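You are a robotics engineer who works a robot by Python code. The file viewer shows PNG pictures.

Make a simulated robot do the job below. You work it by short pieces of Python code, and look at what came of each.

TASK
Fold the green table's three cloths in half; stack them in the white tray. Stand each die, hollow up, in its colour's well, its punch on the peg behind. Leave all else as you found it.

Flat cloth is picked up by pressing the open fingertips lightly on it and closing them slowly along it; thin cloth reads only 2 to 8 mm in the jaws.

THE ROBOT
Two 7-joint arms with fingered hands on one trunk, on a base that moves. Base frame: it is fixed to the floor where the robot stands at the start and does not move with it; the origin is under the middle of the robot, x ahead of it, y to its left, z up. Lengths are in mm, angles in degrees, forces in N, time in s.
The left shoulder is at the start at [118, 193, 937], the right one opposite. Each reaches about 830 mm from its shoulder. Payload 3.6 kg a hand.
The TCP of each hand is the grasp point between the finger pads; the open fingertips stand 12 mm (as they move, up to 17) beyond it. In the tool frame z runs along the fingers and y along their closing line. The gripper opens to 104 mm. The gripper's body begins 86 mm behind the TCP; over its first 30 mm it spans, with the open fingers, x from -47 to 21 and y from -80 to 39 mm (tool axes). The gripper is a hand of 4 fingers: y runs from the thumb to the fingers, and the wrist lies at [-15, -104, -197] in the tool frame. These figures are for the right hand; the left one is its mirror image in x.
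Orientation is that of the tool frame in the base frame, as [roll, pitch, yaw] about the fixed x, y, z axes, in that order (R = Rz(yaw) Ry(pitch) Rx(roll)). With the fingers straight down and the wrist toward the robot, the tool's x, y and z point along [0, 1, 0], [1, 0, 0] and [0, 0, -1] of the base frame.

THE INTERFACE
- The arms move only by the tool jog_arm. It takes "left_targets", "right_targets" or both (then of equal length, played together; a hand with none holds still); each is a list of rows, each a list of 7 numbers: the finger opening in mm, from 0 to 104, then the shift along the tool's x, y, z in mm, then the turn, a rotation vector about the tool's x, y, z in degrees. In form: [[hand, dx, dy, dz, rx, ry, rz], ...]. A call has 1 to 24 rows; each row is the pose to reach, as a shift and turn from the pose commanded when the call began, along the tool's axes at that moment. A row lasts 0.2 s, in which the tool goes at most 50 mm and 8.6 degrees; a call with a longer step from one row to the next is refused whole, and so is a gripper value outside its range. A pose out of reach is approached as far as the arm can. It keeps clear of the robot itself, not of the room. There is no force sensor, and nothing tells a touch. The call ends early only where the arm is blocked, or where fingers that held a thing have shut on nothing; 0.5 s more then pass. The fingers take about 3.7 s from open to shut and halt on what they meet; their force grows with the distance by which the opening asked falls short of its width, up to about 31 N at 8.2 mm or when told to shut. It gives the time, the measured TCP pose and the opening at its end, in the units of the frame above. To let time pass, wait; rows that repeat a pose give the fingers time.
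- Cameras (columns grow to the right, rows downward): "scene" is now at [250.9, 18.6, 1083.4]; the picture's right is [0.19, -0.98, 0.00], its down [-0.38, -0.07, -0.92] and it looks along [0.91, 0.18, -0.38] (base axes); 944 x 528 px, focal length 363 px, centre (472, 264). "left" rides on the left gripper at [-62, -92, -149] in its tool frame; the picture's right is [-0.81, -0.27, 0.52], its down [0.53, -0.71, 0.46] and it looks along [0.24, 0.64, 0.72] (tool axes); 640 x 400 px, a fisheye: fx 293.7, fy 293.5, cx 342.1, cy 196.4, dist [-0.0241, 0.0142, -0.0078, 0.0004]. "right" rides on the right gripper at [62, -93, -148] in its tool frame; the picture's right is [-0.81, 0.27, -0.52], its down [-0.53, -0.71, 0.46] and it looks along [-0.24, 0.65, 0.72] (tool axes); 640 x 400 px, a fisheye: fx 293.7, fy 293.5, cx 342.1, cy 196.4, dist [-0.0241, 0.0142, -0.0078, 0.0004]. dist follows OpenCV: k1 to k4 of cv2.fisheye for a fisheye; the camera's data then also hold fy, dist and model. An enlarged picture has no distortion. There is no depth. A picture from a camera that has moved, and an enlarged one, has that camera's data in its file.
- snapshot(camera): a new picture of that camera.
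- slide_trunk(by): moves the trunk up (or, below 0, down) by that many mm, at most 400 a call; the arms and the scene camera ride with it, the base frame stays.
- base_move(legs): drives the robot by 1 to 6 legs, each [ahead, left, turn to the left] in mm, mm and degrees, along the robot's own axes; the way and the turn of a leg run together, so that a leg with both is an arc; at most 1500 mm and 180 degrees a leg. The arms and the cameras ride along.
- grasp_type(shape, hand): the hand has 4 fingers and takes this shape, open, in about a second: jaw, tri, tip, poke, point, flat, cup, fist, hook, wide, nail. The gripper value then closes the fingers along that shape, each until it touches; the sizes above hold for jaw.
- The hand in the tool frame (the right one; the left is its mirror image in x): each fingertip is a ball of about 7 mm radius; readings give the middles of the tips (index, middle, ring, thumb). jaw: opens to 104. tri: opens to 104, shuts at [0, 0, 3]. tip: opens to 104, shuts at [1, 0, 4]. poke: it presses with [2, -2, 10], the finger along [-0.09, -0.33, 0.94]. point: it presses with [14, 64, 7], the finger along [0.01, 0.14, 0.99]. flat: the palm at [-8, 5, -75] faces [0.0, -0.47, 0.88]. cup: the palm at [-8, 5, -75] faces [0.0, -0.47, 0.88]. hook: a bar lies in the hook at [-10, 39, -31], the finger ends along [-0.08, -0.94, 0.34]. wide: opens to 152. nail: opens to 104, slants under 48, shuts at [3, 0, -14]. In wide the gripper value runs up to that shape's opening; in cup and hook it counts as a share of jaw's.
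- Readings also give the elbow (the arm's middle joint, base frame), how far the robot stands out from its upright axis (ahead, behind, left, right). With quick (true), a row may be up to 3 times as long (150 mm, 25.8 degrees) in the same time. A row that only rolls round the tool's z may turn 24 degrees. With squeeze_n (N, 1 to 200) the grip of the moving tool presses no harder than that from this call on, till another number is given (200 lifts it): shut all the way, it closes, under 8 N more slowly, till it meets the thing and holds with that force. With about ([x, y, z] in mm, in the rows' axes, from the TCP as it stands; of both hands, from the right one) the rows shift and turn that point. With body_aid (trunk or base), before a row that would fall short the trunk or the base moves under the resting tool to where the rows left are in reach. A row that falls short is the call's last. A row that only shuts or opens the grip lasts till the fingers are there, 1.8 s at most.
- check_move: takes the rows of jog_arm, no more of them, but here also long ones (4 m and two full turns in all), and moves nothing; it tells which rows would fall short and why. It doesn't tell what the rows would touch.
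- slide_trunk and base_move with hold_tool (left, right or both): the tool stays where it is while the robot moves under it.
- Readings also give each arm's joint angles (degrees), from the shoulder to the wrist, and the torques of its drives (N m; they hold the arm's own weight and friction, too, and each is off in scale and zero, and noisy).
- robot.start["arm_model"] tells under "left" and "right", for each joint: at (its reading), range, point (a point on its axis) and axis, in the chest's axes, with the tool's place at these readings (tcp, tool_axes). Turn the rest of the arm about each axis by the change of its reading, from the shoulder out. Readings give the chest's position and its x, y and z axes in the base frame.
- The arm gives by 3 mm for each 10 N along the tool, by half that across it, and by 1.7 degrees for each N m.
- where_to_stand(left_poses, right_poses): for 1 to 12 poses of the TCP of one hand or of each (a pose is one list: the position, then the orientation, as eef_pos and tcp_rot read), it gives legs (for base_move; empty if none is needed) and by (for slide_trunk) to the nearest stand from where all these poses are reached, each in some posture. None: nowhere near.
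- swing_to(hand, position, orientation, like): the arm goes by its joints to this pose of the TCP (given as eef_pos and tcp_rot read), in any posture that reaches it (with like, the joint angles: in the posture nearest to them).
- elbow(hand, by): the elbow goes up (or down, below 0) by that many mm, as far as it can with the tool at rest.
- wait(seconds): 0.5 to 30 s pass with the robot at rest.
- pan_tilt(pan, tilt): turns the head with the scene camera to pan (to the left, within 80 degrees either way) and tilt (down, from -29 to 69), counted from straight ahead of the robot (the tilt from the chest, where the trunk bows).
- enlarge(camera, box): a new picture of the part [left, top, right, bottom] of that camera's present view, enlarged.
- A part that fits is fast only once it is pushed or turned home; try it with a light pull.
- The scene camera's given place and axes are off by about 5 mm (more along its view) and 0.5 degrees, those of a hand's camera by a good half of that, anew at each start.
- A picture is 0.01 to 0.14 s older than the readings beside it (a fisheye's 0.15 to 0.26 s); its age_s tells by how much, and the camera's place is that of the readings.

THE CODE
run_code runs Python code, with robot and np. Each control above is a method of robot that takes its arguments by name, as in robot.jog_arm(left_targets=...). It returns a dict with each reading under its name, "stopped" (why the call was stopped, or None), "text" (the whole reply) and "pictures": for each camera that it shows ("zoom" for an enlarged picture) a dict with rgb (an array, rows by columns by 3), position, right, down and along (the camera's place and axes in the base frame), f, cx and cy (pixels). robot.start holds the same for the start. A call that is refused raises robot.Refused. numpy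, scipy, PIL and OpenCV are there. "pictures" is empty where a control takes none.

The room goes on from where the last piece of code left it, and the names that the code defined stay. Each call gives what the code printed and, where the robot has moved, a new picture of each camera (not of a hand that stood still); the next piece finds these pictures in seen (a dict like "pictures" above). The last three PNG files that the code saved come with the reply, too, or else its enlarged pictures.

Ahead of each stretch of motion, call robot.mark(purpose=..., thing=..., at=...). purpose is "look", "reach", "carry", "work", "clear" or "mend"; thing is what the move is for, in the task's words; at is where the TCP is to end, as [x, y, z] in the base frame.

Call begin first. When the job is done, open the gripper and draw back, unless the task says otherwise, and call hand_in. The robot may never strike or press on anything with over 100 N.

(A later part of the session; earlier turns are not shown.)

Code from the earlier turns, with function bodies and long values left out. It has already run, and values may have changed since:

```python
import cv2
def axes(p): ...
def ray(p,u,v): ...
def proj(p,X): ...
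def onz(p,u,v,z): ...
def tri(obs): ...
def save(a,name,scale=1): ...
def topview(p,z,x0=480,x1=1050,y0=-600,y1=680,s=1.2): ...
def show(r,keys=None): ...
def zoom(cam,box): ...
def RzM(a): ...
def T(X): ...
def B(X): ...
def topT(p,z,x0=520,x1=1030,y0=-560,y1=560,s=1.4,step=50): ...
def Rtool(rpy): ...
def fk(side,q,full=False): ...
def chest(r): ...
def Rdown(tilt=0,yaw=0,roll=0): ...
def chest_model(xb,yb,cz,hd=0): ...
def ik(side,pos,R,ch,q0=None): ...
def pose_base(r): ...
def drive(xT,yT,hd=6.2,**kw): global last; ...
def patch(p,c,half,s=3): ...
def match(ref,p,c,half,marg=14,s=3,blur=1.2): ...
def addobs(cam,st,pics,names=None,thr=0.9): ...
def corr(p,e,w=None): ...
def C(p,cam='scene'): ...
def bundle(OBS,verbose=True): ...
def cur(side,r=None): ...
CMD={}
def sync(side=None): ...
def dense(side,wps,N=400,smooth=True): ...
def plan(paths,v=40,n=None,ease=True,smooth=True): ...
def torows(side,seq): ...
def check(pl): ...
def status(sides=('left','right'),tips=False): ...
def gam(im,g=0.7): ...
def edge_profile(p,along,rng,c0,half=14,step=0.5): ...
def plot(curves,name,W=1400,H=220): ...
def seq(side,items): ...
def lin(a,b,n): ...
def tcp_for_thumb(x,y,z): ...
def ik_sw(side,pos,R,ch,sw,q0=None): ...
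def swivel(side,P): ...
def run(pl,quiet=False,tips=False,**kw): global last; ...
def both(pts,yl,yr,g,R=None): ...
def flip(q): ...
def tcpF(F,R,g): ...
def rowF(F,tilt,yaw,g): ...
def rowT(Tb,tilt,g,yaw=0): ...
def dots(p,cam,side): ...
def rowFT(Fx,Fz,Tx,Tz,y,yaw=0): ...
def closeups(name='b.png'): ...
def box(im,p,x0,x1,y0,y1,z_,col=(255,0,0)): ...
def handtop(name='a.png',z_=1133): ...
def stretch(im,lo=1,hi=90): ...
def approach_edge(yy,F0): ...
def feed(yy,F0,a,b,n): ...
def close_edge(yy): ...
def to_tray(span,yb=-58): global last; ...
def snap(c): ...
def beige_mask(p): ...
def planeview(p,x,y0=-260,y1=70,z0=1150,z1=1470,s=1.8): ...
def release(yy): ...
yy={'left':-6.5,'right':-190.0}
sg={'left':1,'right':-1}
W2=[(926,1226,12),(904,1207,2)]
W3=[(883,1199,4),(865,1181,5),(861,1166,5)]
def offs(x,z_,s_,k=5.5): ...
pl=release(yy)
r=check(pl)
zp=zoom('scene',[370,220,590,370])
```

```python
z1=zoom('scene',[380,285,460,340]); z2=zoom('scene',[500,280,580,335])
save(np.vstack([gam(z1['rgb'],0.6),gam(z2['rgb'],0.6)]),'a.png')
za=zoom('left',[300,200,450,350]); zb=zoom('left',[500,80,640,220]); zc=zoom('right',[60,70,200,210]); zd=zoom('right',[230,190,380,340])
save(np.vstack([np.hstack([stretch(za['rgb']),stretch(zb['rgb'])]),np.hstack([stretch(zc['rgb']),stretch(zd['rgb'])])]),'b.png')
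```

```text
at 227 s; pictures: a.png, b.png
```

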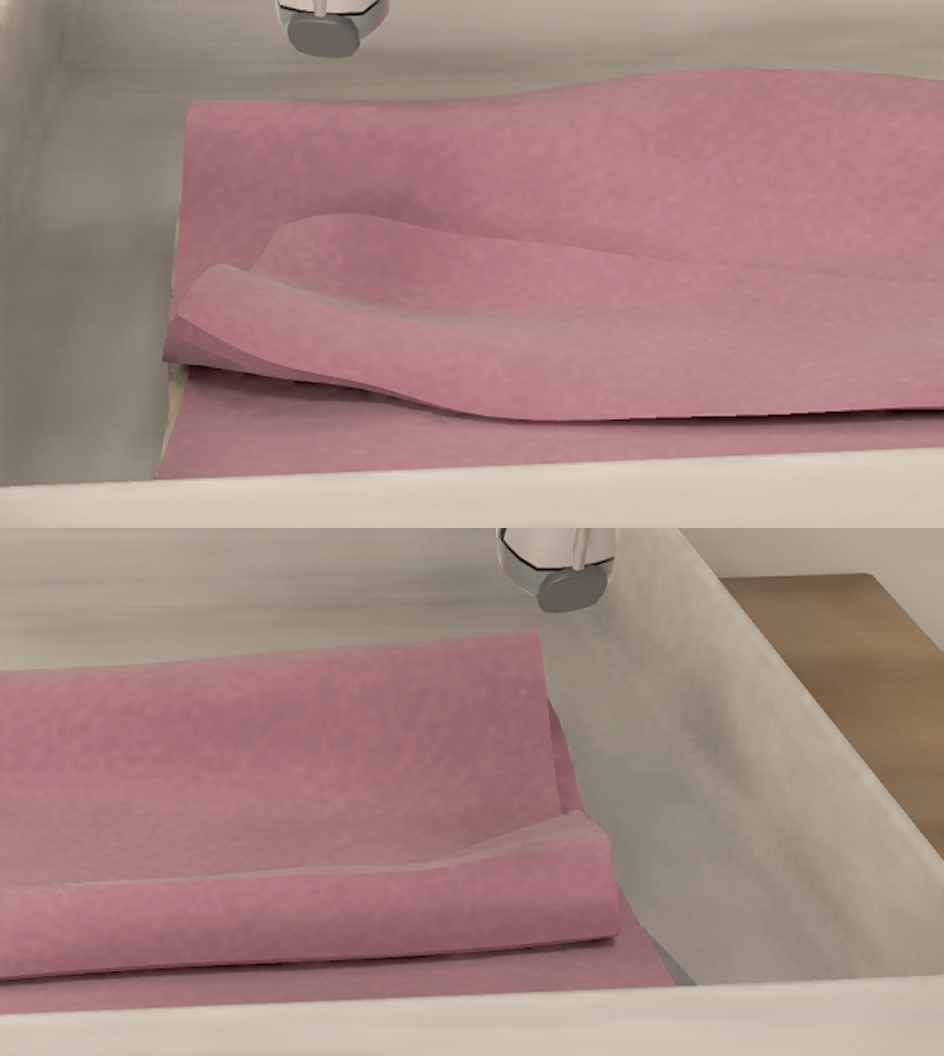

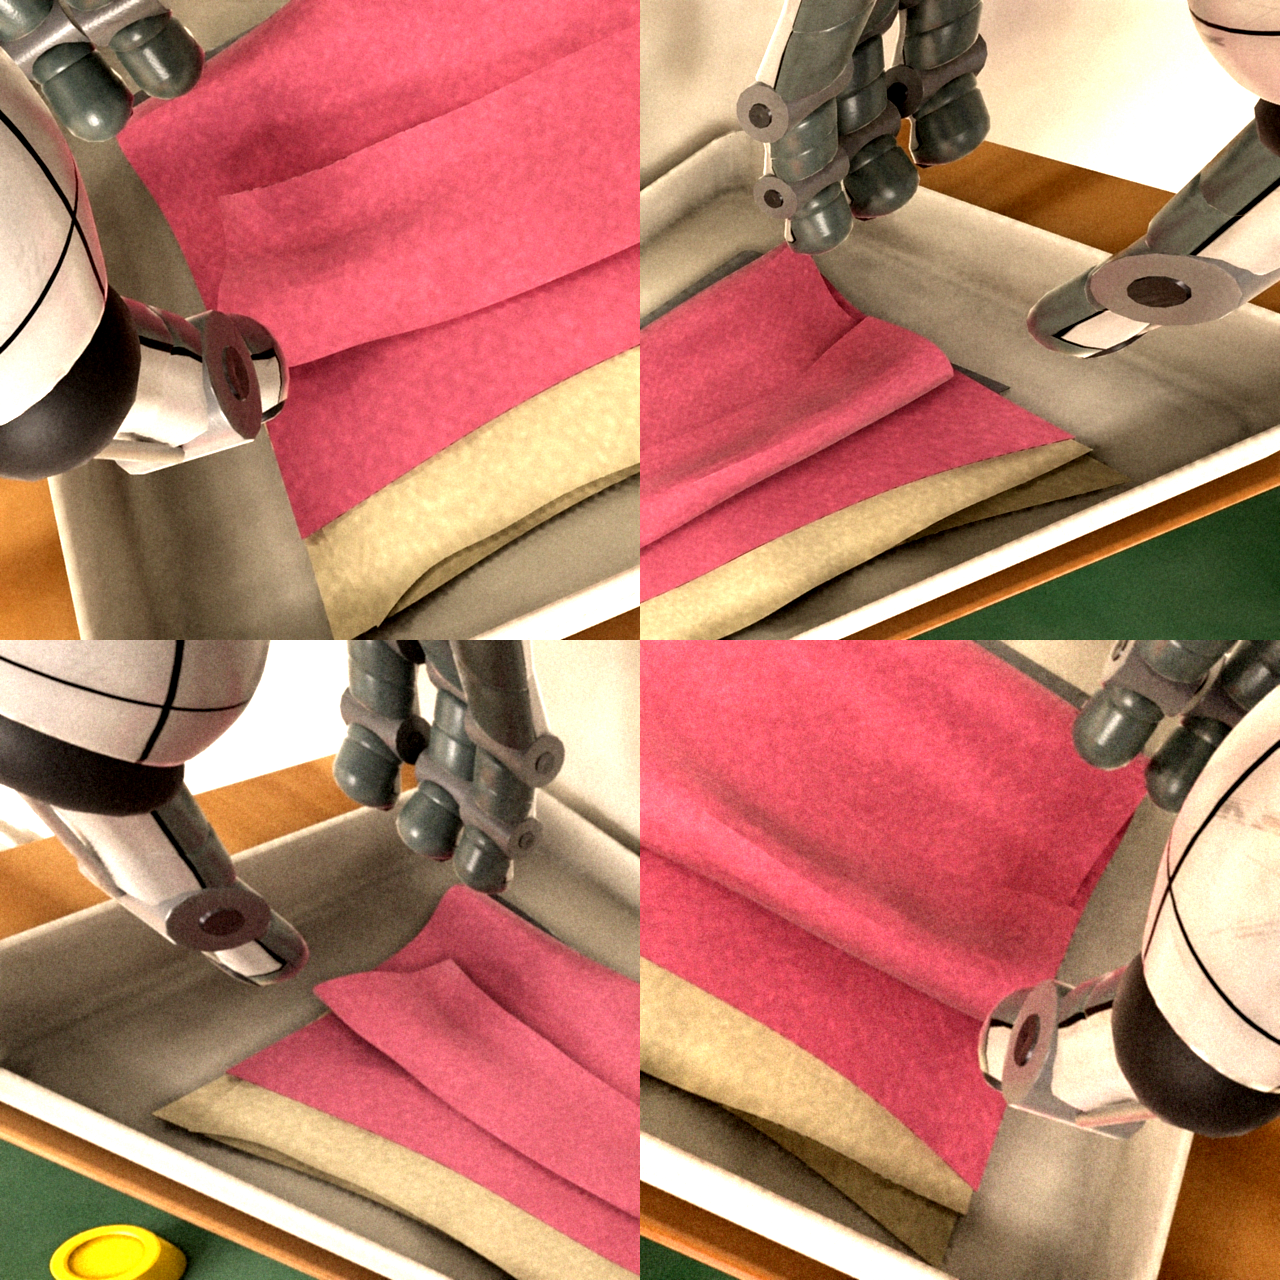

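```python
cz={'za':C(za,'left'),'zb':C(zb,'left'),'zc':C(zc,'right'),'zd':C(zd,'right'),'z1':C(z1,'scene'),'z2':C(z2,'scene')}
print({k:v['rgb'].shape for k,v in cz.items()})
P_={'Lflap':[('za',220,195),('zc',453,320),('z1',280,225)],'Lcrease':[('zc',315,345),('z1',163,360)],
'Rflap':[('zb',228,317),('zd',438,268),('z2',578,284)],'Rcrease':[('zb',312,375),('z2',617,409)],
'Lfold':[('za',120,145),('zc',457,245),('z1',190,103)],'Rfold':[('z2',537,104),('zb',160,245)],
'Llow':[('za',303,540),('zc',230,432)],'Rlow':[('zb',435,438),('zd',335,550)]}
for k,o in P_.items():
    X,e=tri([(cz[c],u,v) for c,u,v in o]); print(k,T(X).round(1),e.round(1))
```

```text
{'za': (640, 640, 3), 'zb': (640, 640, 3), 'zc': (640, 640, 3), 'zd': (640, 640, 3), 'z1': (528, 944, 3), 'z2': (528, 944, 3)}
Lflap [ 896.2   12.3 1145.8] [1.1 1.3 0.8]
Lcrease [ 859.5   27.4 1144.4] [1.5 1.5]
Rflap [ 879.2 -217.7 1144.3] [0.8 1.  0.7]
Rcrease [ 845.  -214.8 1141.8] [1.5 1.5]
Lfold [ 918.1   28.4 1157.3] [2.7 2.6 0.9]
Rfold [ 912.5 -218.2 1160.2] [0.2 0.2]
Llow [ 823.3   27.  1132.1] [1.6 1.6]
Rlow [ 813.  -220.5 1139.6] [0.8 0.8]
at 227 s; pictures: none, as the robot has not moved
```

```python
from scipy import ndimage as ndi
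def ortho(p,z_,xs,ys):
    X,Y=np.meshgrid(xs,ys,indexing='ij')
    uv=proj(p,B(np.stack([X.ravel(),Y.ravel(),np.full(X.size,z_)],1))).astype(np.float32)
    g=p['g']
    im=cv2.remap(g,uv[:,0].reshape(X.shape),uv[:,1].reshape(X.shape),cv2.INTER_LINEAR,borderValue=np.nan)
    return im
def zoom_at(cam,ptT,half,n=1):
    p=C(snap(cam),cam); u,v=proj(p,B(np.array([ptT],float)))[0]
    H,W_=p['rgb'].shape[:2]
    u=np.clip(u,half,W_-half); v=np.clip(v,half,H-half)
    q=[zoom(cam,[int(u-half),int(v-half),int(u+half),int(v+half)]) for i in range(n)]
    o=C(q[0],cam); o=dict(o); o['rgb']=np.mean([x['rgb'].astype(np.float32) for x in q],0).astype(np.uint8); o['g']=np.mean([x['rgb'].astype(np.float32).mean(2) for x in q],0)
    return o
def sweep(ps,xs,ys,zs,win=9,hp=6):
    sc=[]
    for z_ in zs:
        ims=[]
        for p in ps:
            im=np.log(np.nan_to_num(ortho(p,z_,xs,ys),nan=50)+5); im=ndi.gaussian_filter(im,0.8); im=im-ndi.gaussian_filter(im,hp)
            im=im/np.sqrt(ndi.gaussian_filter(im*im,win)+1e-8); ims.append(im)
        c=0;n=0
        for i in range(len(ims)):
            for j in range(i): c=c+ndi.gaussian_filter(ims[i]*ims[j],win); n+=1
        sc.append(c/n)
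    return np.array(sc)
res={}
for yc_ in (0,-95,-190):
    ps=[zoom_at('left',[880,yc_,1142],75,3),zoom_at('right',[880,yc_,1142],75,3)]
    xs=np.arange(945,815,-0.4); ys=np.arange(yc_+30,yc_-30,-0.4); zs=np.arange(1126,1170,1.0)
    sc=sweep(ps,xs,ys,zs,win=8,hp=5)
    res[yc_]=sc
    prof=sc[:,:,35:115].mean(2)
    print(yc_,[(int(xs[i]),int(zs[prof[:,i].argmax()]),round(float(prof[:,i].max()),2)) for i in range(0,len(xs),15)])
im=np.vstack([cv2.resize(np.clip(res[k][:,:,35:115].mean(2)[::-1,::-1]*400,0,255).astype(np.uint8),(975,330),interpolation=cv2.INTER_NEAREST) for k in res])
save(np.dstack([im]*3),'a.png')
```

```text
0 [(945, 1169, 0.26), (939, 1164, 0.08), (933, 1128, 0.07), (927, 1140, 0.08), (921, 1131, 0.07), (915, 1127, 0.16), (909, 1131, 0.1), (903, 1147, 0.1), (897, 1169, 0.06), (891, 1169, 0.09), (885, 1144, 0.07), (879, 1126, -0.03), (873, 1134, 0.03), (867, 1136, 0.13), (861, 1154, 0.05), (855, 1167, 0.05), (849, 1169, -0.03), (843, 1147, 0.03), (837, 1149, 0.07), (831, 1163, 0.03), (825, 1148, 0.2), (819, 1154, 0.53)]
-95 [(945, 1169, 0.63), (939, 1169, 0.27), (933, 1169, 0.11), (927, 1149, 0.11), (921, 1150, 0.15), (915, 1150, 0.16), (909, 1152, 0.07), (903, 1163, 0.19), (897, 1162, 0.19), (891, 1165, 0.13), (885, 1168, 0.12), (879, 1165, 0.11), (873, 1165, 0.09), (867, 1165, 0.08), (861, 1161, 0.08), (855, 1144, 0.1), (849, 1165, 0.11), (843, 1153, 0.23), (837, 1161, 0.79), (831, 1169, 0.74), (825, 1161, 0.17), (819, 1165, 0.58)]
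-190 [(945, 1136, 0.58), (939, 1142, 0.37), (933, 1149, 0.38), (927, 1157, 0.41), (921, 1163, 0.35), (915, 1169, 0.25), (909, 1152, 0.33), (903, 1144, 0.23), (897, 1144, 0.28), (891, 1139, 0.24), (885, 1138, 0.29), (879, 1138, 0.2), (873, 1152, 0.26), (867, 1127, 0.1), (861, 1148, 0.15), (855, 1158, 0.27), (849, 1166, 0.34), (843, 1154, 0.36), (837, 1163, 0.61), (831, 1169, 0.26), (825, 1161, 0.11), (819, 1162, 0.05)]
at 227 s; pictures: a.png
```

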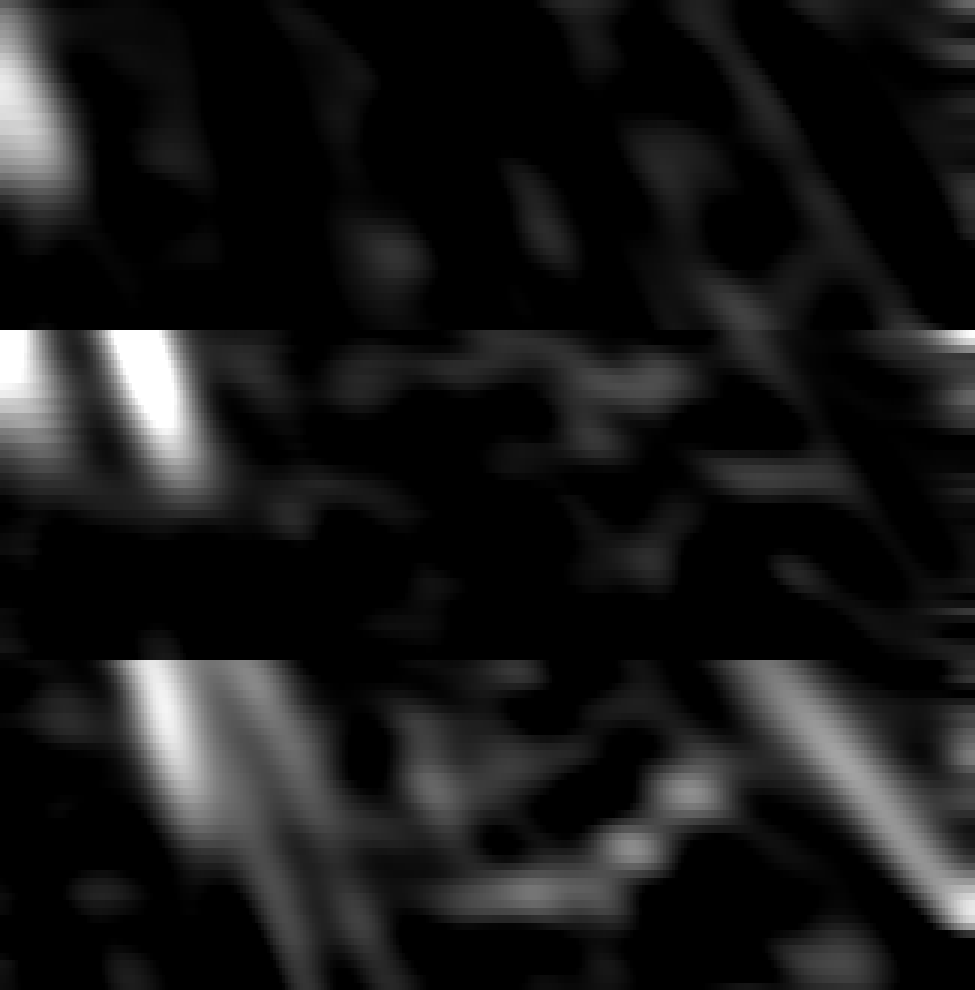

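```python
def gr(im,step=40,sc=1):
    im=np.ascontiguousarray(cv2.resize(im,None,fx=sc,fy=sc,interpolation=cv2.INTER_CUBIC))
    for u in range(0,im.shape[1]//sc,step):
        cv2.putText(im,str(u),(u*sc+2,12),0,0.4,(255,255,0),1)
        for v in range(0,im.shape[0]//sc,step): cv2.circle(im,(u*sc,v*sc),1,(0,255,255),-1)
    for v in range(step,im.shape[0]//sc,step): cv2.putText(im,str(v),(2,v*sc+4),0,0.4,(255,255,0),1)
    return im
ea=zoom_at('left',[885,15,1142],45,3); eb=zoom_at('right',[885,15,1142],35,3); ec=zoom_at('left',[875,-210,1142],35,3); ed=zoom_at('right',[875,-210,1142],45,3)
save(np.vstack([np.hstack([gr(stretch(ea['rgb'])),gr(stretch(eb['rgb']))]),np.hstack([gr(stretch(ec['rgb'])),gr(stretch(ed['rgb']))])]),'a.png')
```

```text
at 227 s; pictures: a.png
```

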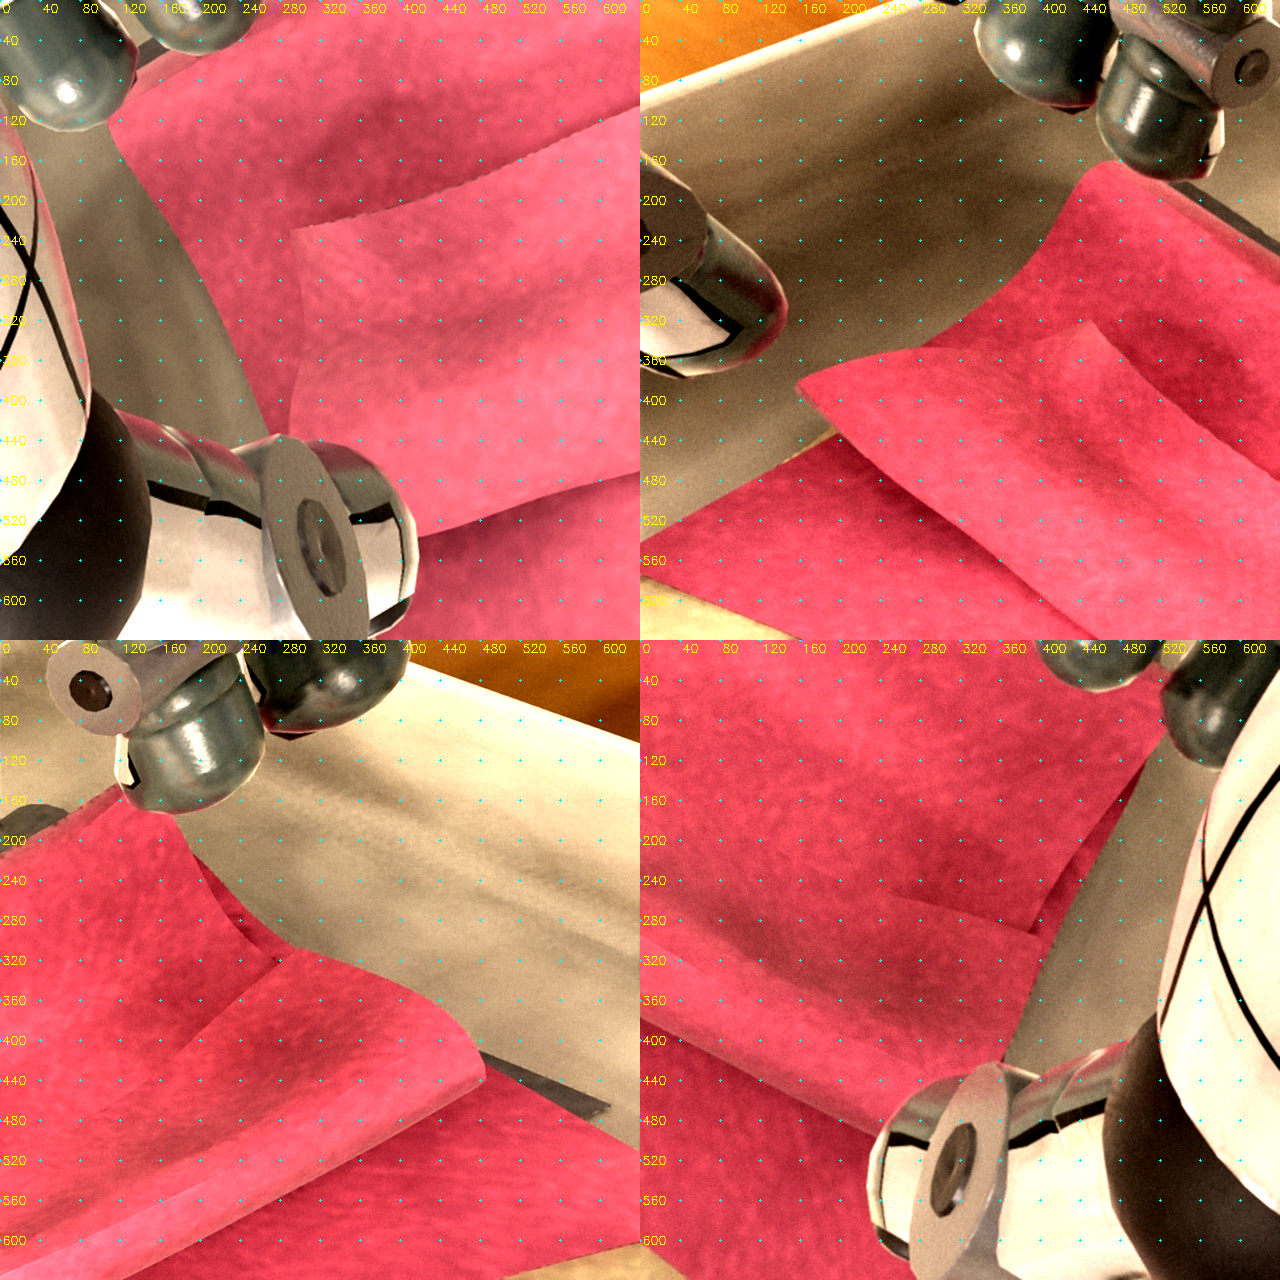

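```python
def curve3(pa,ca,pb,cb):
    cb=np.array(cb,float); t=np.linspace(0,len(cb)-1,200); cbd=np.stack([np.interp(t,np.arange(len(cb)),cb[:,i]) for i in (0,1)],1)
    for u,v in ca:
        best=min((tri([(pa,u,v),(pb,a_,b_)]) for a_,b_ in cbd),key=lambda x:x[1].sum())
        print('  ',T(best[0]).round(1),best[1].round(1))
print('L top'); curve3(ea,[(108,122),(140,170),(175,220),(205,275),(235,335),(265,420)],eb,[(470,160),(445,172),(425,200),(405,240),(370,280),(330,312),(285,343)])
print('L flap'); curve3(ea,[(293,229),(303,280),(303,330),(297,380),(288,430)],eb,[(452,320),(420,335),(380,348),(330,350),(280,347),(220,355),(165,380)])
print('R top'); curve3(ed,[(520,100),(490,140),(450,195),(420,240),(390,290)],ec,[(170,175),(190,210),(215,255),(245,295),(278,320)])
print('R flap'); curve3(ed,[(400,298),(392,340),(375,385),(360,420)],ec,[(297,308),(340,322),(390,340),(440,368),(470,400),(485,432)])
print('flap edge vs scene'); curve3(cz['z1'],[(280,225),(340,213),(450,232),(550,243),(650,258),(800,270),(930,282)],cz['za'],[(220,195),(270,187),(330,165),(400,132),(480,97),(560,60),(635,28)])
```

```text
L top
   [ 921.    31.1 1152.5] [0. 0.]
   [ 912.8   29.7 1150.1] [0. 0.]
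   [ 907.2   30.1 1143.1] [0.1 0.1]
   [ 899.7   30.4 1138.4] [0. 0.]
   [ 889.5   29.1 1138.1] [0. 0.]
   [ 879.2   29.9 1135.7] [1.4 1.4]
L flap
   [ 896.2   13.7 1143.5] [0. 0.]
   [ 888.7   14.7 1143.8] [0. 0.]
   [ 881.2   16.2 1146.4] [0. 0.]
   [ 872.6   16.6 1153. ] [0. 0.]
   [ 867.2   19.7 1153.7] [0. 0.]
R top
   [ 910.  -220.2 1155.3] [0.8 0.8]
   [ 905.  -219.8 1151.4] [0. 0.]
   [ 897.6 -219.5 1144.8] [0. 0.]
   [ 891.1 -219.2 1140.6] [0. 0.]
   [ 882.2 -217.8 1139.9] [0. 0.]
R flap
   [ 878.8 -217.6 1145.2] [0.3 0.3]
   [ 873.3 -218.8 1145. ] [0. 0.]
   [ 864.2 -216.9 1149.9] [0. 0.]
   [ 858.4 -216.2 1151.2] [0. 0.]
flap edge vs scene
   [ 894.3   12.4 1147.3] [0.3 0.3]
   [ 888.6    2.4 1152. ] [0.1 0.1]
   [ 885.7  -14.8 1149.5] [0. 0.]
   [ 885.3  -30.2 1147.1] [0. 0.]
   [ 885.1  -45.8 1144. ] [0.1 0.1]
   [ 883.8  -69.2 1141.6] [0. 0.]
   [ 882.5  -88.9 1139.3] [0.8 0.8]
at 227 s; pictures: none, as the robot has not moved
```

```python
robot.mark(purpose='mend',thing='pink cloth',at=B([838,-24,1152]).tolist())
c0=CMD['left']; F_0=c0[0]+c0[1]@np.array([0,c0[2]/2+7.5,4]); print(F_0)
q=[]
for f in np.linspace(0,1,11)[1:]:
    e=0.5-0.5*np.cos(np.pi*f)
    q.append(rowF([F_0[0]+(897.5-F_0[0])*e,F_0[1]+(-24-F_0[1])*e,F_0[2]+(1188-F_0[2])*f**1.5],-2,-6*e,46+58*f))
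for z_ in (1180,1170,1160,1152,1147): q.append(rowF([897.5,-24,z_],-2,-6,104))
pl={'left':q}
r=check(pl)
if 'every row' in r['text']:
    run(pl,tips=True)
ea=zoom_at('left',[885,-15,1145],70,2); eb=zoom_at('right',[885,-15,1145],55,2)
save(np.hstack([stretch(ea['rgb']),stretch(eb['rgb'])]),'a.png')
zp=zoom('scene',[370,260,500,350]); save(gam(zp['rgb'],0.6),'b.png')
```

```text
[ 890.83   -6.5  1215.55]
check: every row is in reach
left fingertips at the last pose, as now bent (base frame): [[865.0, 67.0, 1148.0], [865.0, 84.0, 1148.0], [865.0, 101.0, 1152.0], [804.0, 72.0, 1151.0]]
left pos [ 838.5  -17.8 1153.2] err [-0.   0.   0.1] rot err [ 0.2 -0.1  0.3] g 98.8 q [100.2, 16.0, -51.3, 81.4, 45.0, -98.4, 41.4] tq [17.88, -1.24, 5.55, 3.33, -0.46, 0.45, 0.04] elbow [ 586.  198. 1205.]
   tips [[-6.7, 58.2, 3.2], [10.8, 59.3, 3.8], [28.3, 58.3, -0.1], [0.4, -59.7, 0.8]]
at 230 s; pictures: scene, left, a.png, b.png
```

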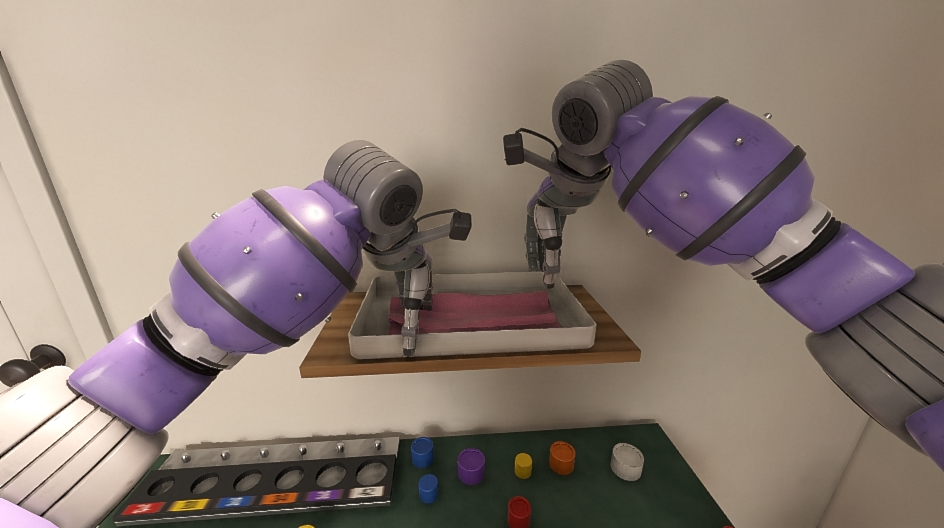

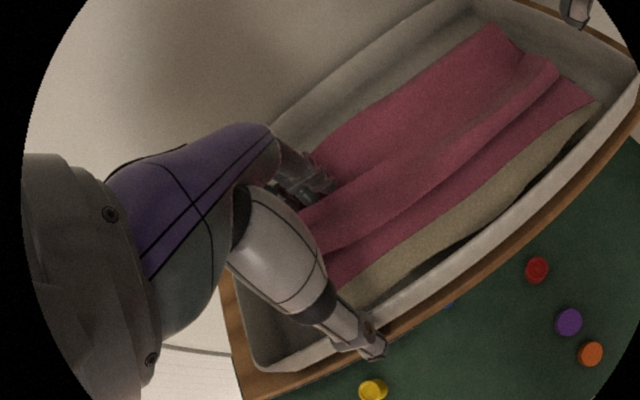

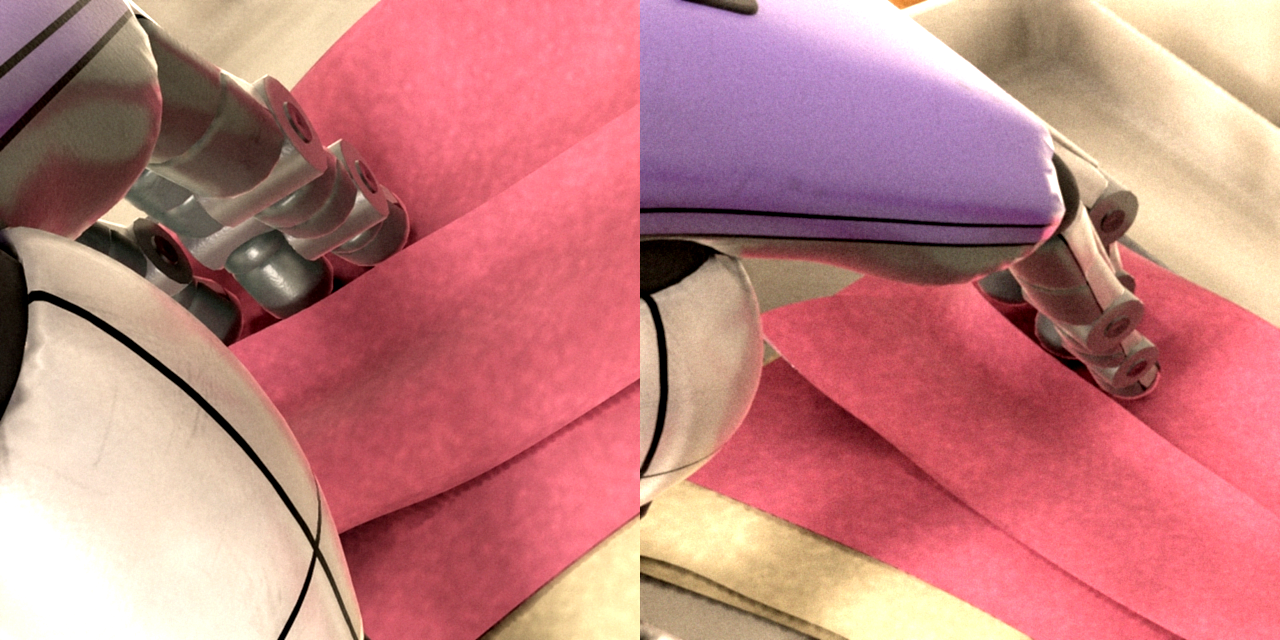

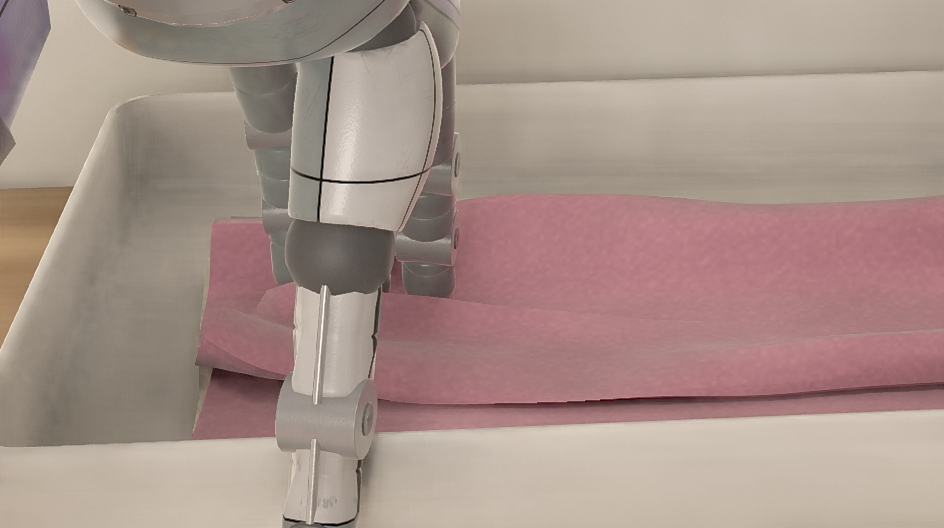

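```python
robot.mark(purpose='mend',thing='pink cloth',at=B([772,-24,1155]).tolist())
pts=[(893,1146),(887,1145.3),(880,1146),(873,1148),(866,1151),(858,1153.5),(850,1154),(842,1153),(835,1151),(831,1150)]
pl={'left':[rowF([x,-24,z_],-2,-6*(1-i/9),104) for i,(x,z_) in enumerate(pts)]}
r=check(pl)
if 'every row' in r['text']:
    run(pl,tips=True)
handtop('a.png',z_=1138)
zp=zoom('scene',[370,240,590,370]); save(gam(zp['rgb'],0.6),'b.png')
```

```text
check: every row is in reach
left fingertips at the last pose, as now bent (base frame): [[828.0, 59.0, 1151.0], [827.0, 76.0, 1150.0], [825.0, 93.0, 1154.0], [710.0, 53.0, 1157.0]]
left pos [ 771.8  -23.9 1156.2] err [0.2 0.1 0.1] rot err [ 0.3 -0.3  0.2] g 104.0 q [102.6, 21.4, -58.0, 99.0, 50.8, -106.2, 60.8] tq [16.31, -1.12, 6.4, 2.3, -0.46, 0.24, 0.0] elbow [ 580.  225. 1215.]
   tips [[-6.7, 58.2, 3.2], [10.8, 59.3, 3.8], [28.3, 58.3, -0.1], [-0.5, -59.3, 1.8]]
at 233 s; pictures: scene, left, a.png, b.png
```

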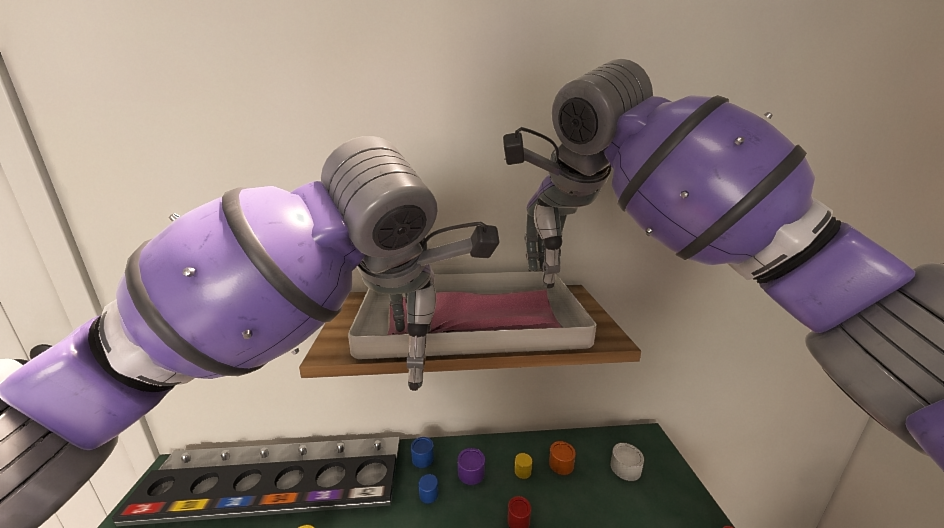

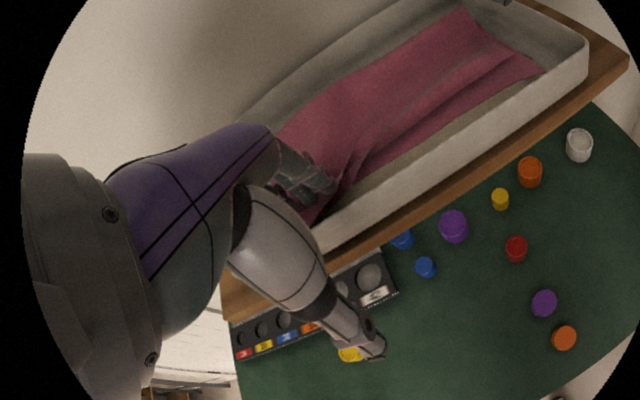

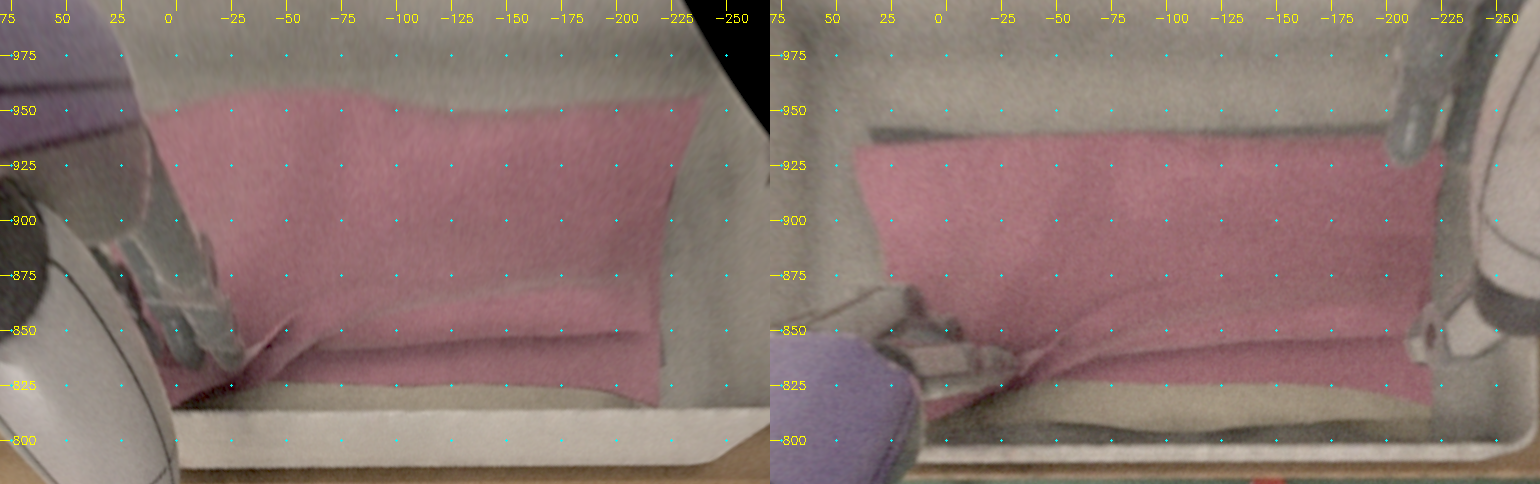

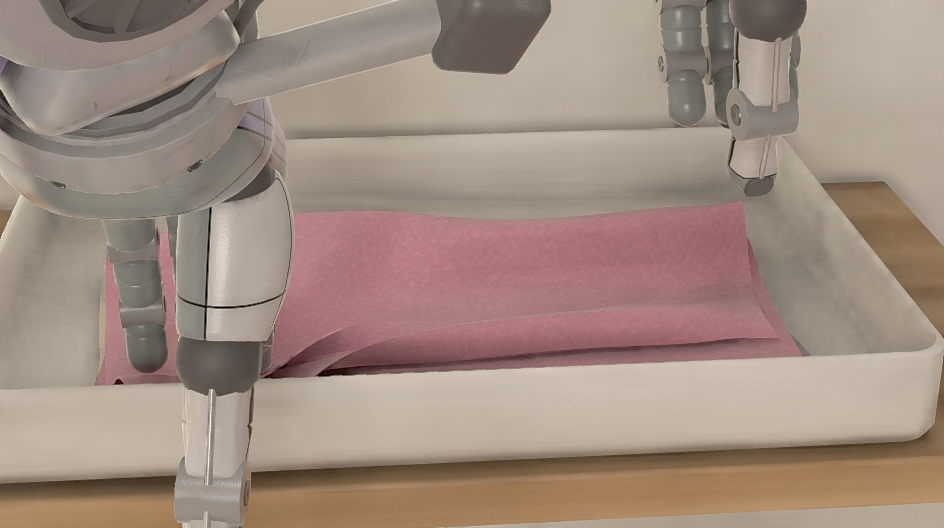

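```python
ea=zoom_at('left',[845,-60,1145],70,2); eb=zoom_at('right',[845,-50,1145],55,2)
save(np.hstack([gr(stretch(ea['rgb'])),gr(stretch(eb['rgb']))]),'a.png')
zp=zoom('scene',[410,295,490,345]); save(gr(gam(zp['rgb'],0.6)),'b.png')
print([j['range'] for j in robot.start['arm_model']['left']['joints']] if 'joints' in robot.start['arm_model']['left'] else robot.start['arm_model']['left'])
```

```text
{'at': [152.31, 65.57, -69.62, 128.76, 88.45, -98.47, 61.85], 'range': [[-66.0, 170.0], [-23.0, 147.0], [-147.0, 147.0], [2.0, 144.0], [-164.0, 164.0], [-115.0, 115.0], [-172.0, 172.0]], 'point': [[20.0, 124.6, 0.0], [20.0, 192.6, 0.0], [38.0, 277.8, 34.3], [82.5, 465.4, 141.0], [83.8, 398.6, 210.9], [73.7, 227.8, 306.1], [127.5, 227.7, 295.0]], 'axis': [[0.0, -1.0, 0.0], [-0.8855, 0.0, 0.4647], [-0.1922, -0.9105, -0.3662], [0.9774, -0.144, -0.1548], [0.0515, 0.8723, -0.4862], [-0.1785, -0.471, -0.8639], [-0.9795, 0.0014, 0.2016]], 'slides': [False, False, False, False, False, False, False], 'tcp': [282.4, 212.5, 227.1], 'tool_axes': [[0.0016, 1.0, 0.0005], [0.7505, -0.0015, 0.6609], [0.6609, -0.0006, -0.7505]]}
at 233 s; pictures: a.png, b.png
```

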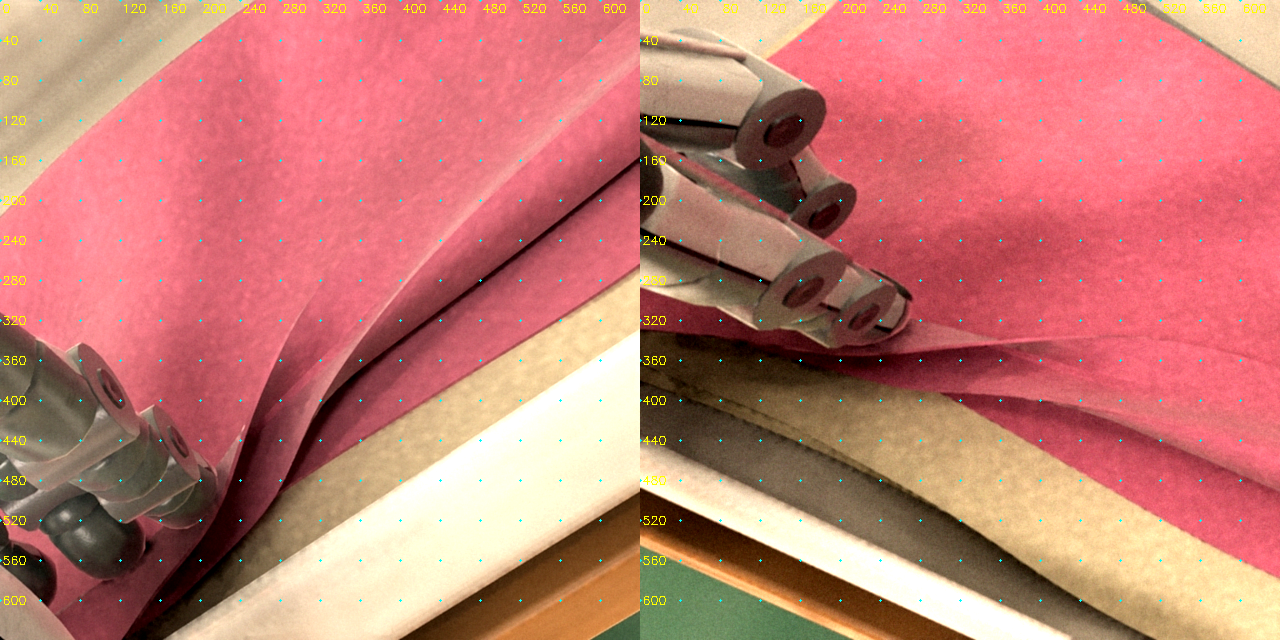

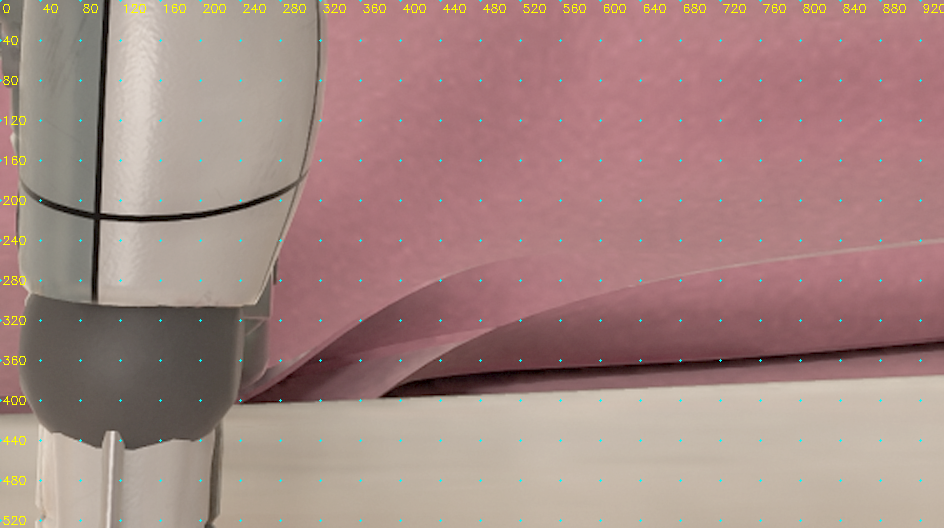

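```python
zs_=C(zp,'scene')
print('edge'); curve3(zs_,[(280,375),(320,348),(360,322),(440,278),(520,255)],eb,[(200,352),(280,345),(360,340),(440,337),(520,337),(600,350)])
print('edge2'); curve3(ea,[(225,480),(245,425),(265,380),(290,325),(320,285)],eb,[(200,352),(280,345),(360,340),(440,337),(520,337),(600,350)])
print('ridge'); curve3(zs_,[(385,393),(440,352),(520,315),(600,288),(720,263)],eb,[(300,393),(380,398),(460,408),(540,425),(635,452)])
print('crease'); curve3(zs_,[(420,383),(520,370),(640,361),(800,351)],eb,[(320,395),(400,415),(480,440),(560,468),(635,495)])
```

```text
edge
   [ 828.9  -37.1 1145.4] [0. 0.]
   [ 832.9  -42.3 1146.9] [0. 0.]
   [ 836.2  -47.5 1148.6] [0. 0.]
   [ 844.1  -58.  1150.2] [0. 0.]
   [ 854.2  -69.  1147.6] [0.1 0.1]
edge2
   [ 826.6  -36.4 1148. ] [0. 0.]
   [ 832.   -44.4 1150.8] [0. 0.]
   [ 837.6  -51.1 1151.4] [0. 0.]
   [ 843.5  -59.5 1153.2] [0. 0.]
   [ 851.5  -66.9 1149.4] [0. 0.]
ridge
   [ 827.2  -50.6 1143.1] [0. 0.]
   [ 829.   -57.8 1147.8] [0. 0.]
   [ 833.1  -68.3 1150.5] [0. 0.]
   [ 836.9  -79.  1151.8] [0.1 0.1]
   [ 841.5  -95.1 1152.3] [0. 0.]
crease
   [ 828.1  -55.1 1144. ] [0.1 0.1]
   [ 831.8  -68.1 1143.1] [0. 0.]
   [ 835.4  -84.  1141.6] [0. 0.]
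   [ 839.5 -105.6 1139.7] [0.1 0.1]
at 233 s; pictures: none, as the robot has not moved
```

```python
robot.mark(purpose='mend',thing='pink cloth',at=B([789,-125,1150]).tolist())
pts=[(835,-25,1148,1),(840,-28,1146,3),(844,-34,1145,5),(846,-42,1144.5,7),(846,-51,1144.5,9),(846,-60,1144.5,10),(846,-70,1145,11),(846,-80,1145,12),(846,-90,1145,12),(846,-100,1145,12),(846,-109,1145,12),(846,-115,1145,12)]
ql=[rowF([x,y,z_],0,yw,104) for x,y,z_,yw in pts]
pr=plan({'right':([([800,-300,1228],Rdown(8)),([700,-390,1200],Rdown(22))],46)},n=len(ql))
pl={'left':ql,'right':pr['right']}
print(len(ql),len(pr['right']))
r=check(pl)
if 'every row' in r['text']:
    run(pl,tips=True)
ea=zoom_at('left',[845,-150,1145],100,2)
save(stretch(ea['rgb']),'a.png')
zp=zoom('scene',[370,240,590,370]); save(gam(zp['rgb'],0.6),'b.png')
```

```text
12 12
check: every row is in reach
left fingertips at the last pose, as now bent (base frame): [[854.0, -29.0, 1146.0], [849.0, -13.0, 1145.0], [844.0, 3.0, 1149.0], [740.0, -61.0, 1147.0]]
right fingertips at the last pose, as now bent (base frame): [[767.0, -303.0, 1207.0], [769.0, -320.0, 1207.0], [770.0, -337.0, 1211.0], [711.0, -315.0, 1185.0]]
left pos [ 787.3 -127.  1149.5] err [-0.5  0.4  0.5] rot err [ 0.1 -0.1  0.1] g 104.0 q [115.1, 4.6, -76.2, 80.6, 54.1, -101.4, 80.6] tq [16.11, -1.42, 5.93, 0.92, -0.5, 0.25, 0.0] elbow [ 593.  131. 1272.]
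   tips [[-6.0, 59.6, 2.9], [10.8, 59.3, 3.8], [28.3, 58.3, -0.1], [-0.5, -59.3, 1.8]]
right pos [ 700.1 -390.  1199.4] err [ 0.1  0.  -0.6] rot err [ 0.3 -0.   0. ] g 43.6 q [85.6, 89.7, -43.0, 128.4, 65.1, -61.6, 44.7] tq [7.14, 4.29, 7.49, -1.78, -0.37, 0.52, 0.05] elbow [ 302. -561. 1252.]
   tips [[5.8, 29.5, 3.9], [-11.4, 29.6, 4.6], [-27.3, 31.1, 0.8], [-0.6, -30.8, 2.6]]
at 236 s; pictures: scene, right, left, a.png, b.png
```

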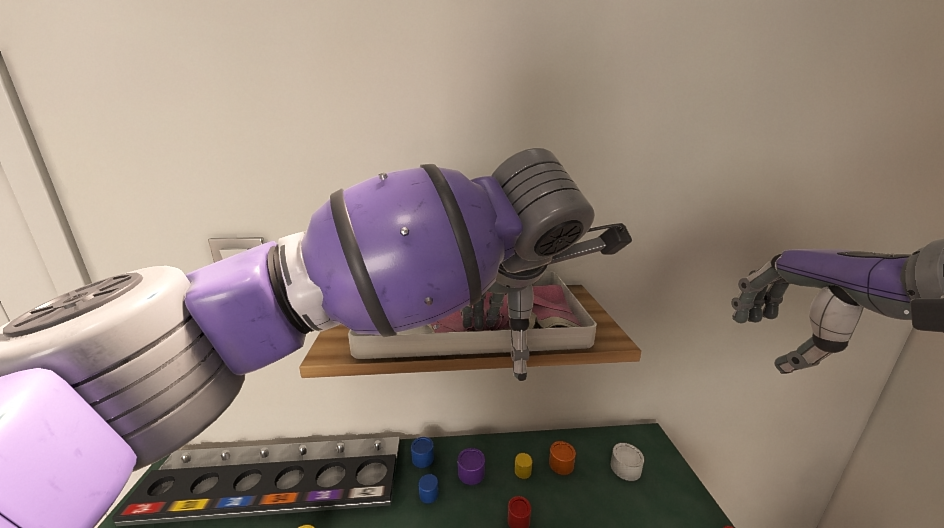

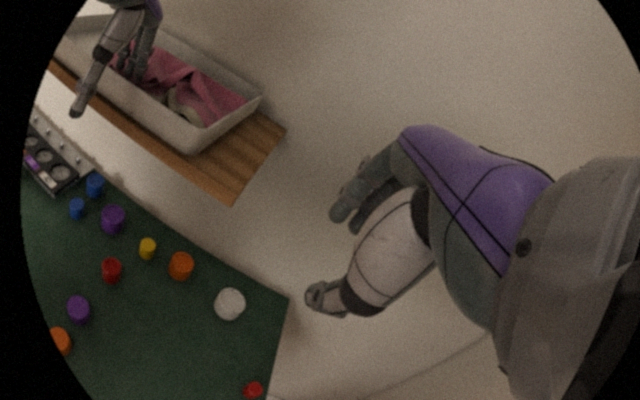

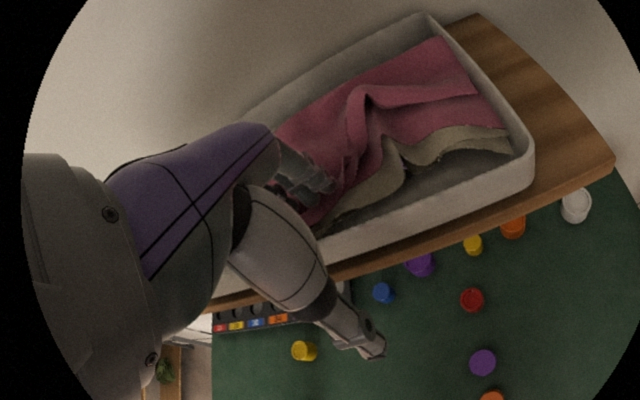

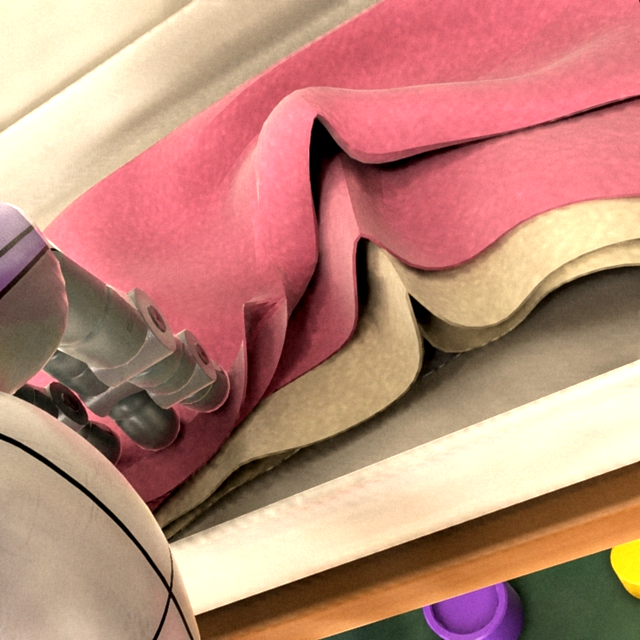

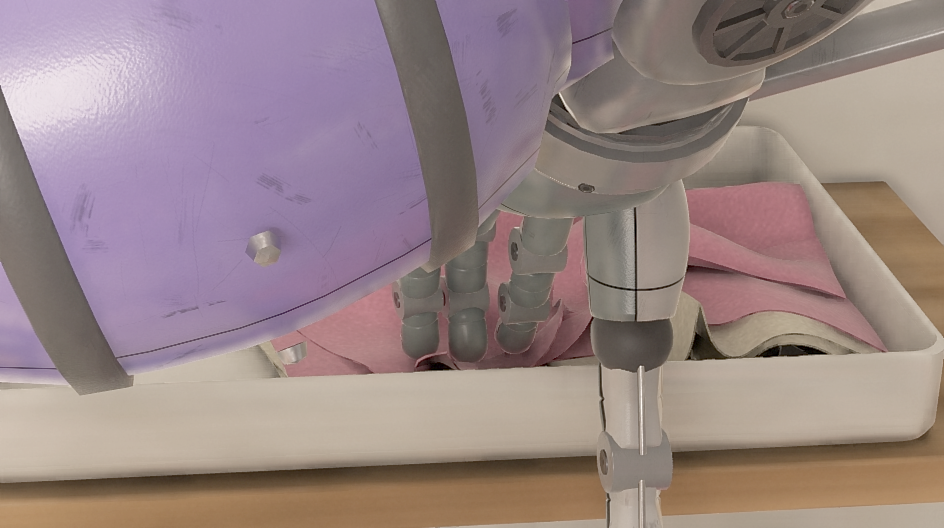

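```python
eb=zoom_at('right',[870,-160,1145],70,2); ea=zoom_at('left',[870,-190,1145],150,2)
save(np.hstack([gam(ea['rgb'],0.55),gam(eb['rgb'],0.55)]),'a.png')
handtop('b.png',z_=1138)
```

```text
at 236 s; pictures: a.png, b.png
```

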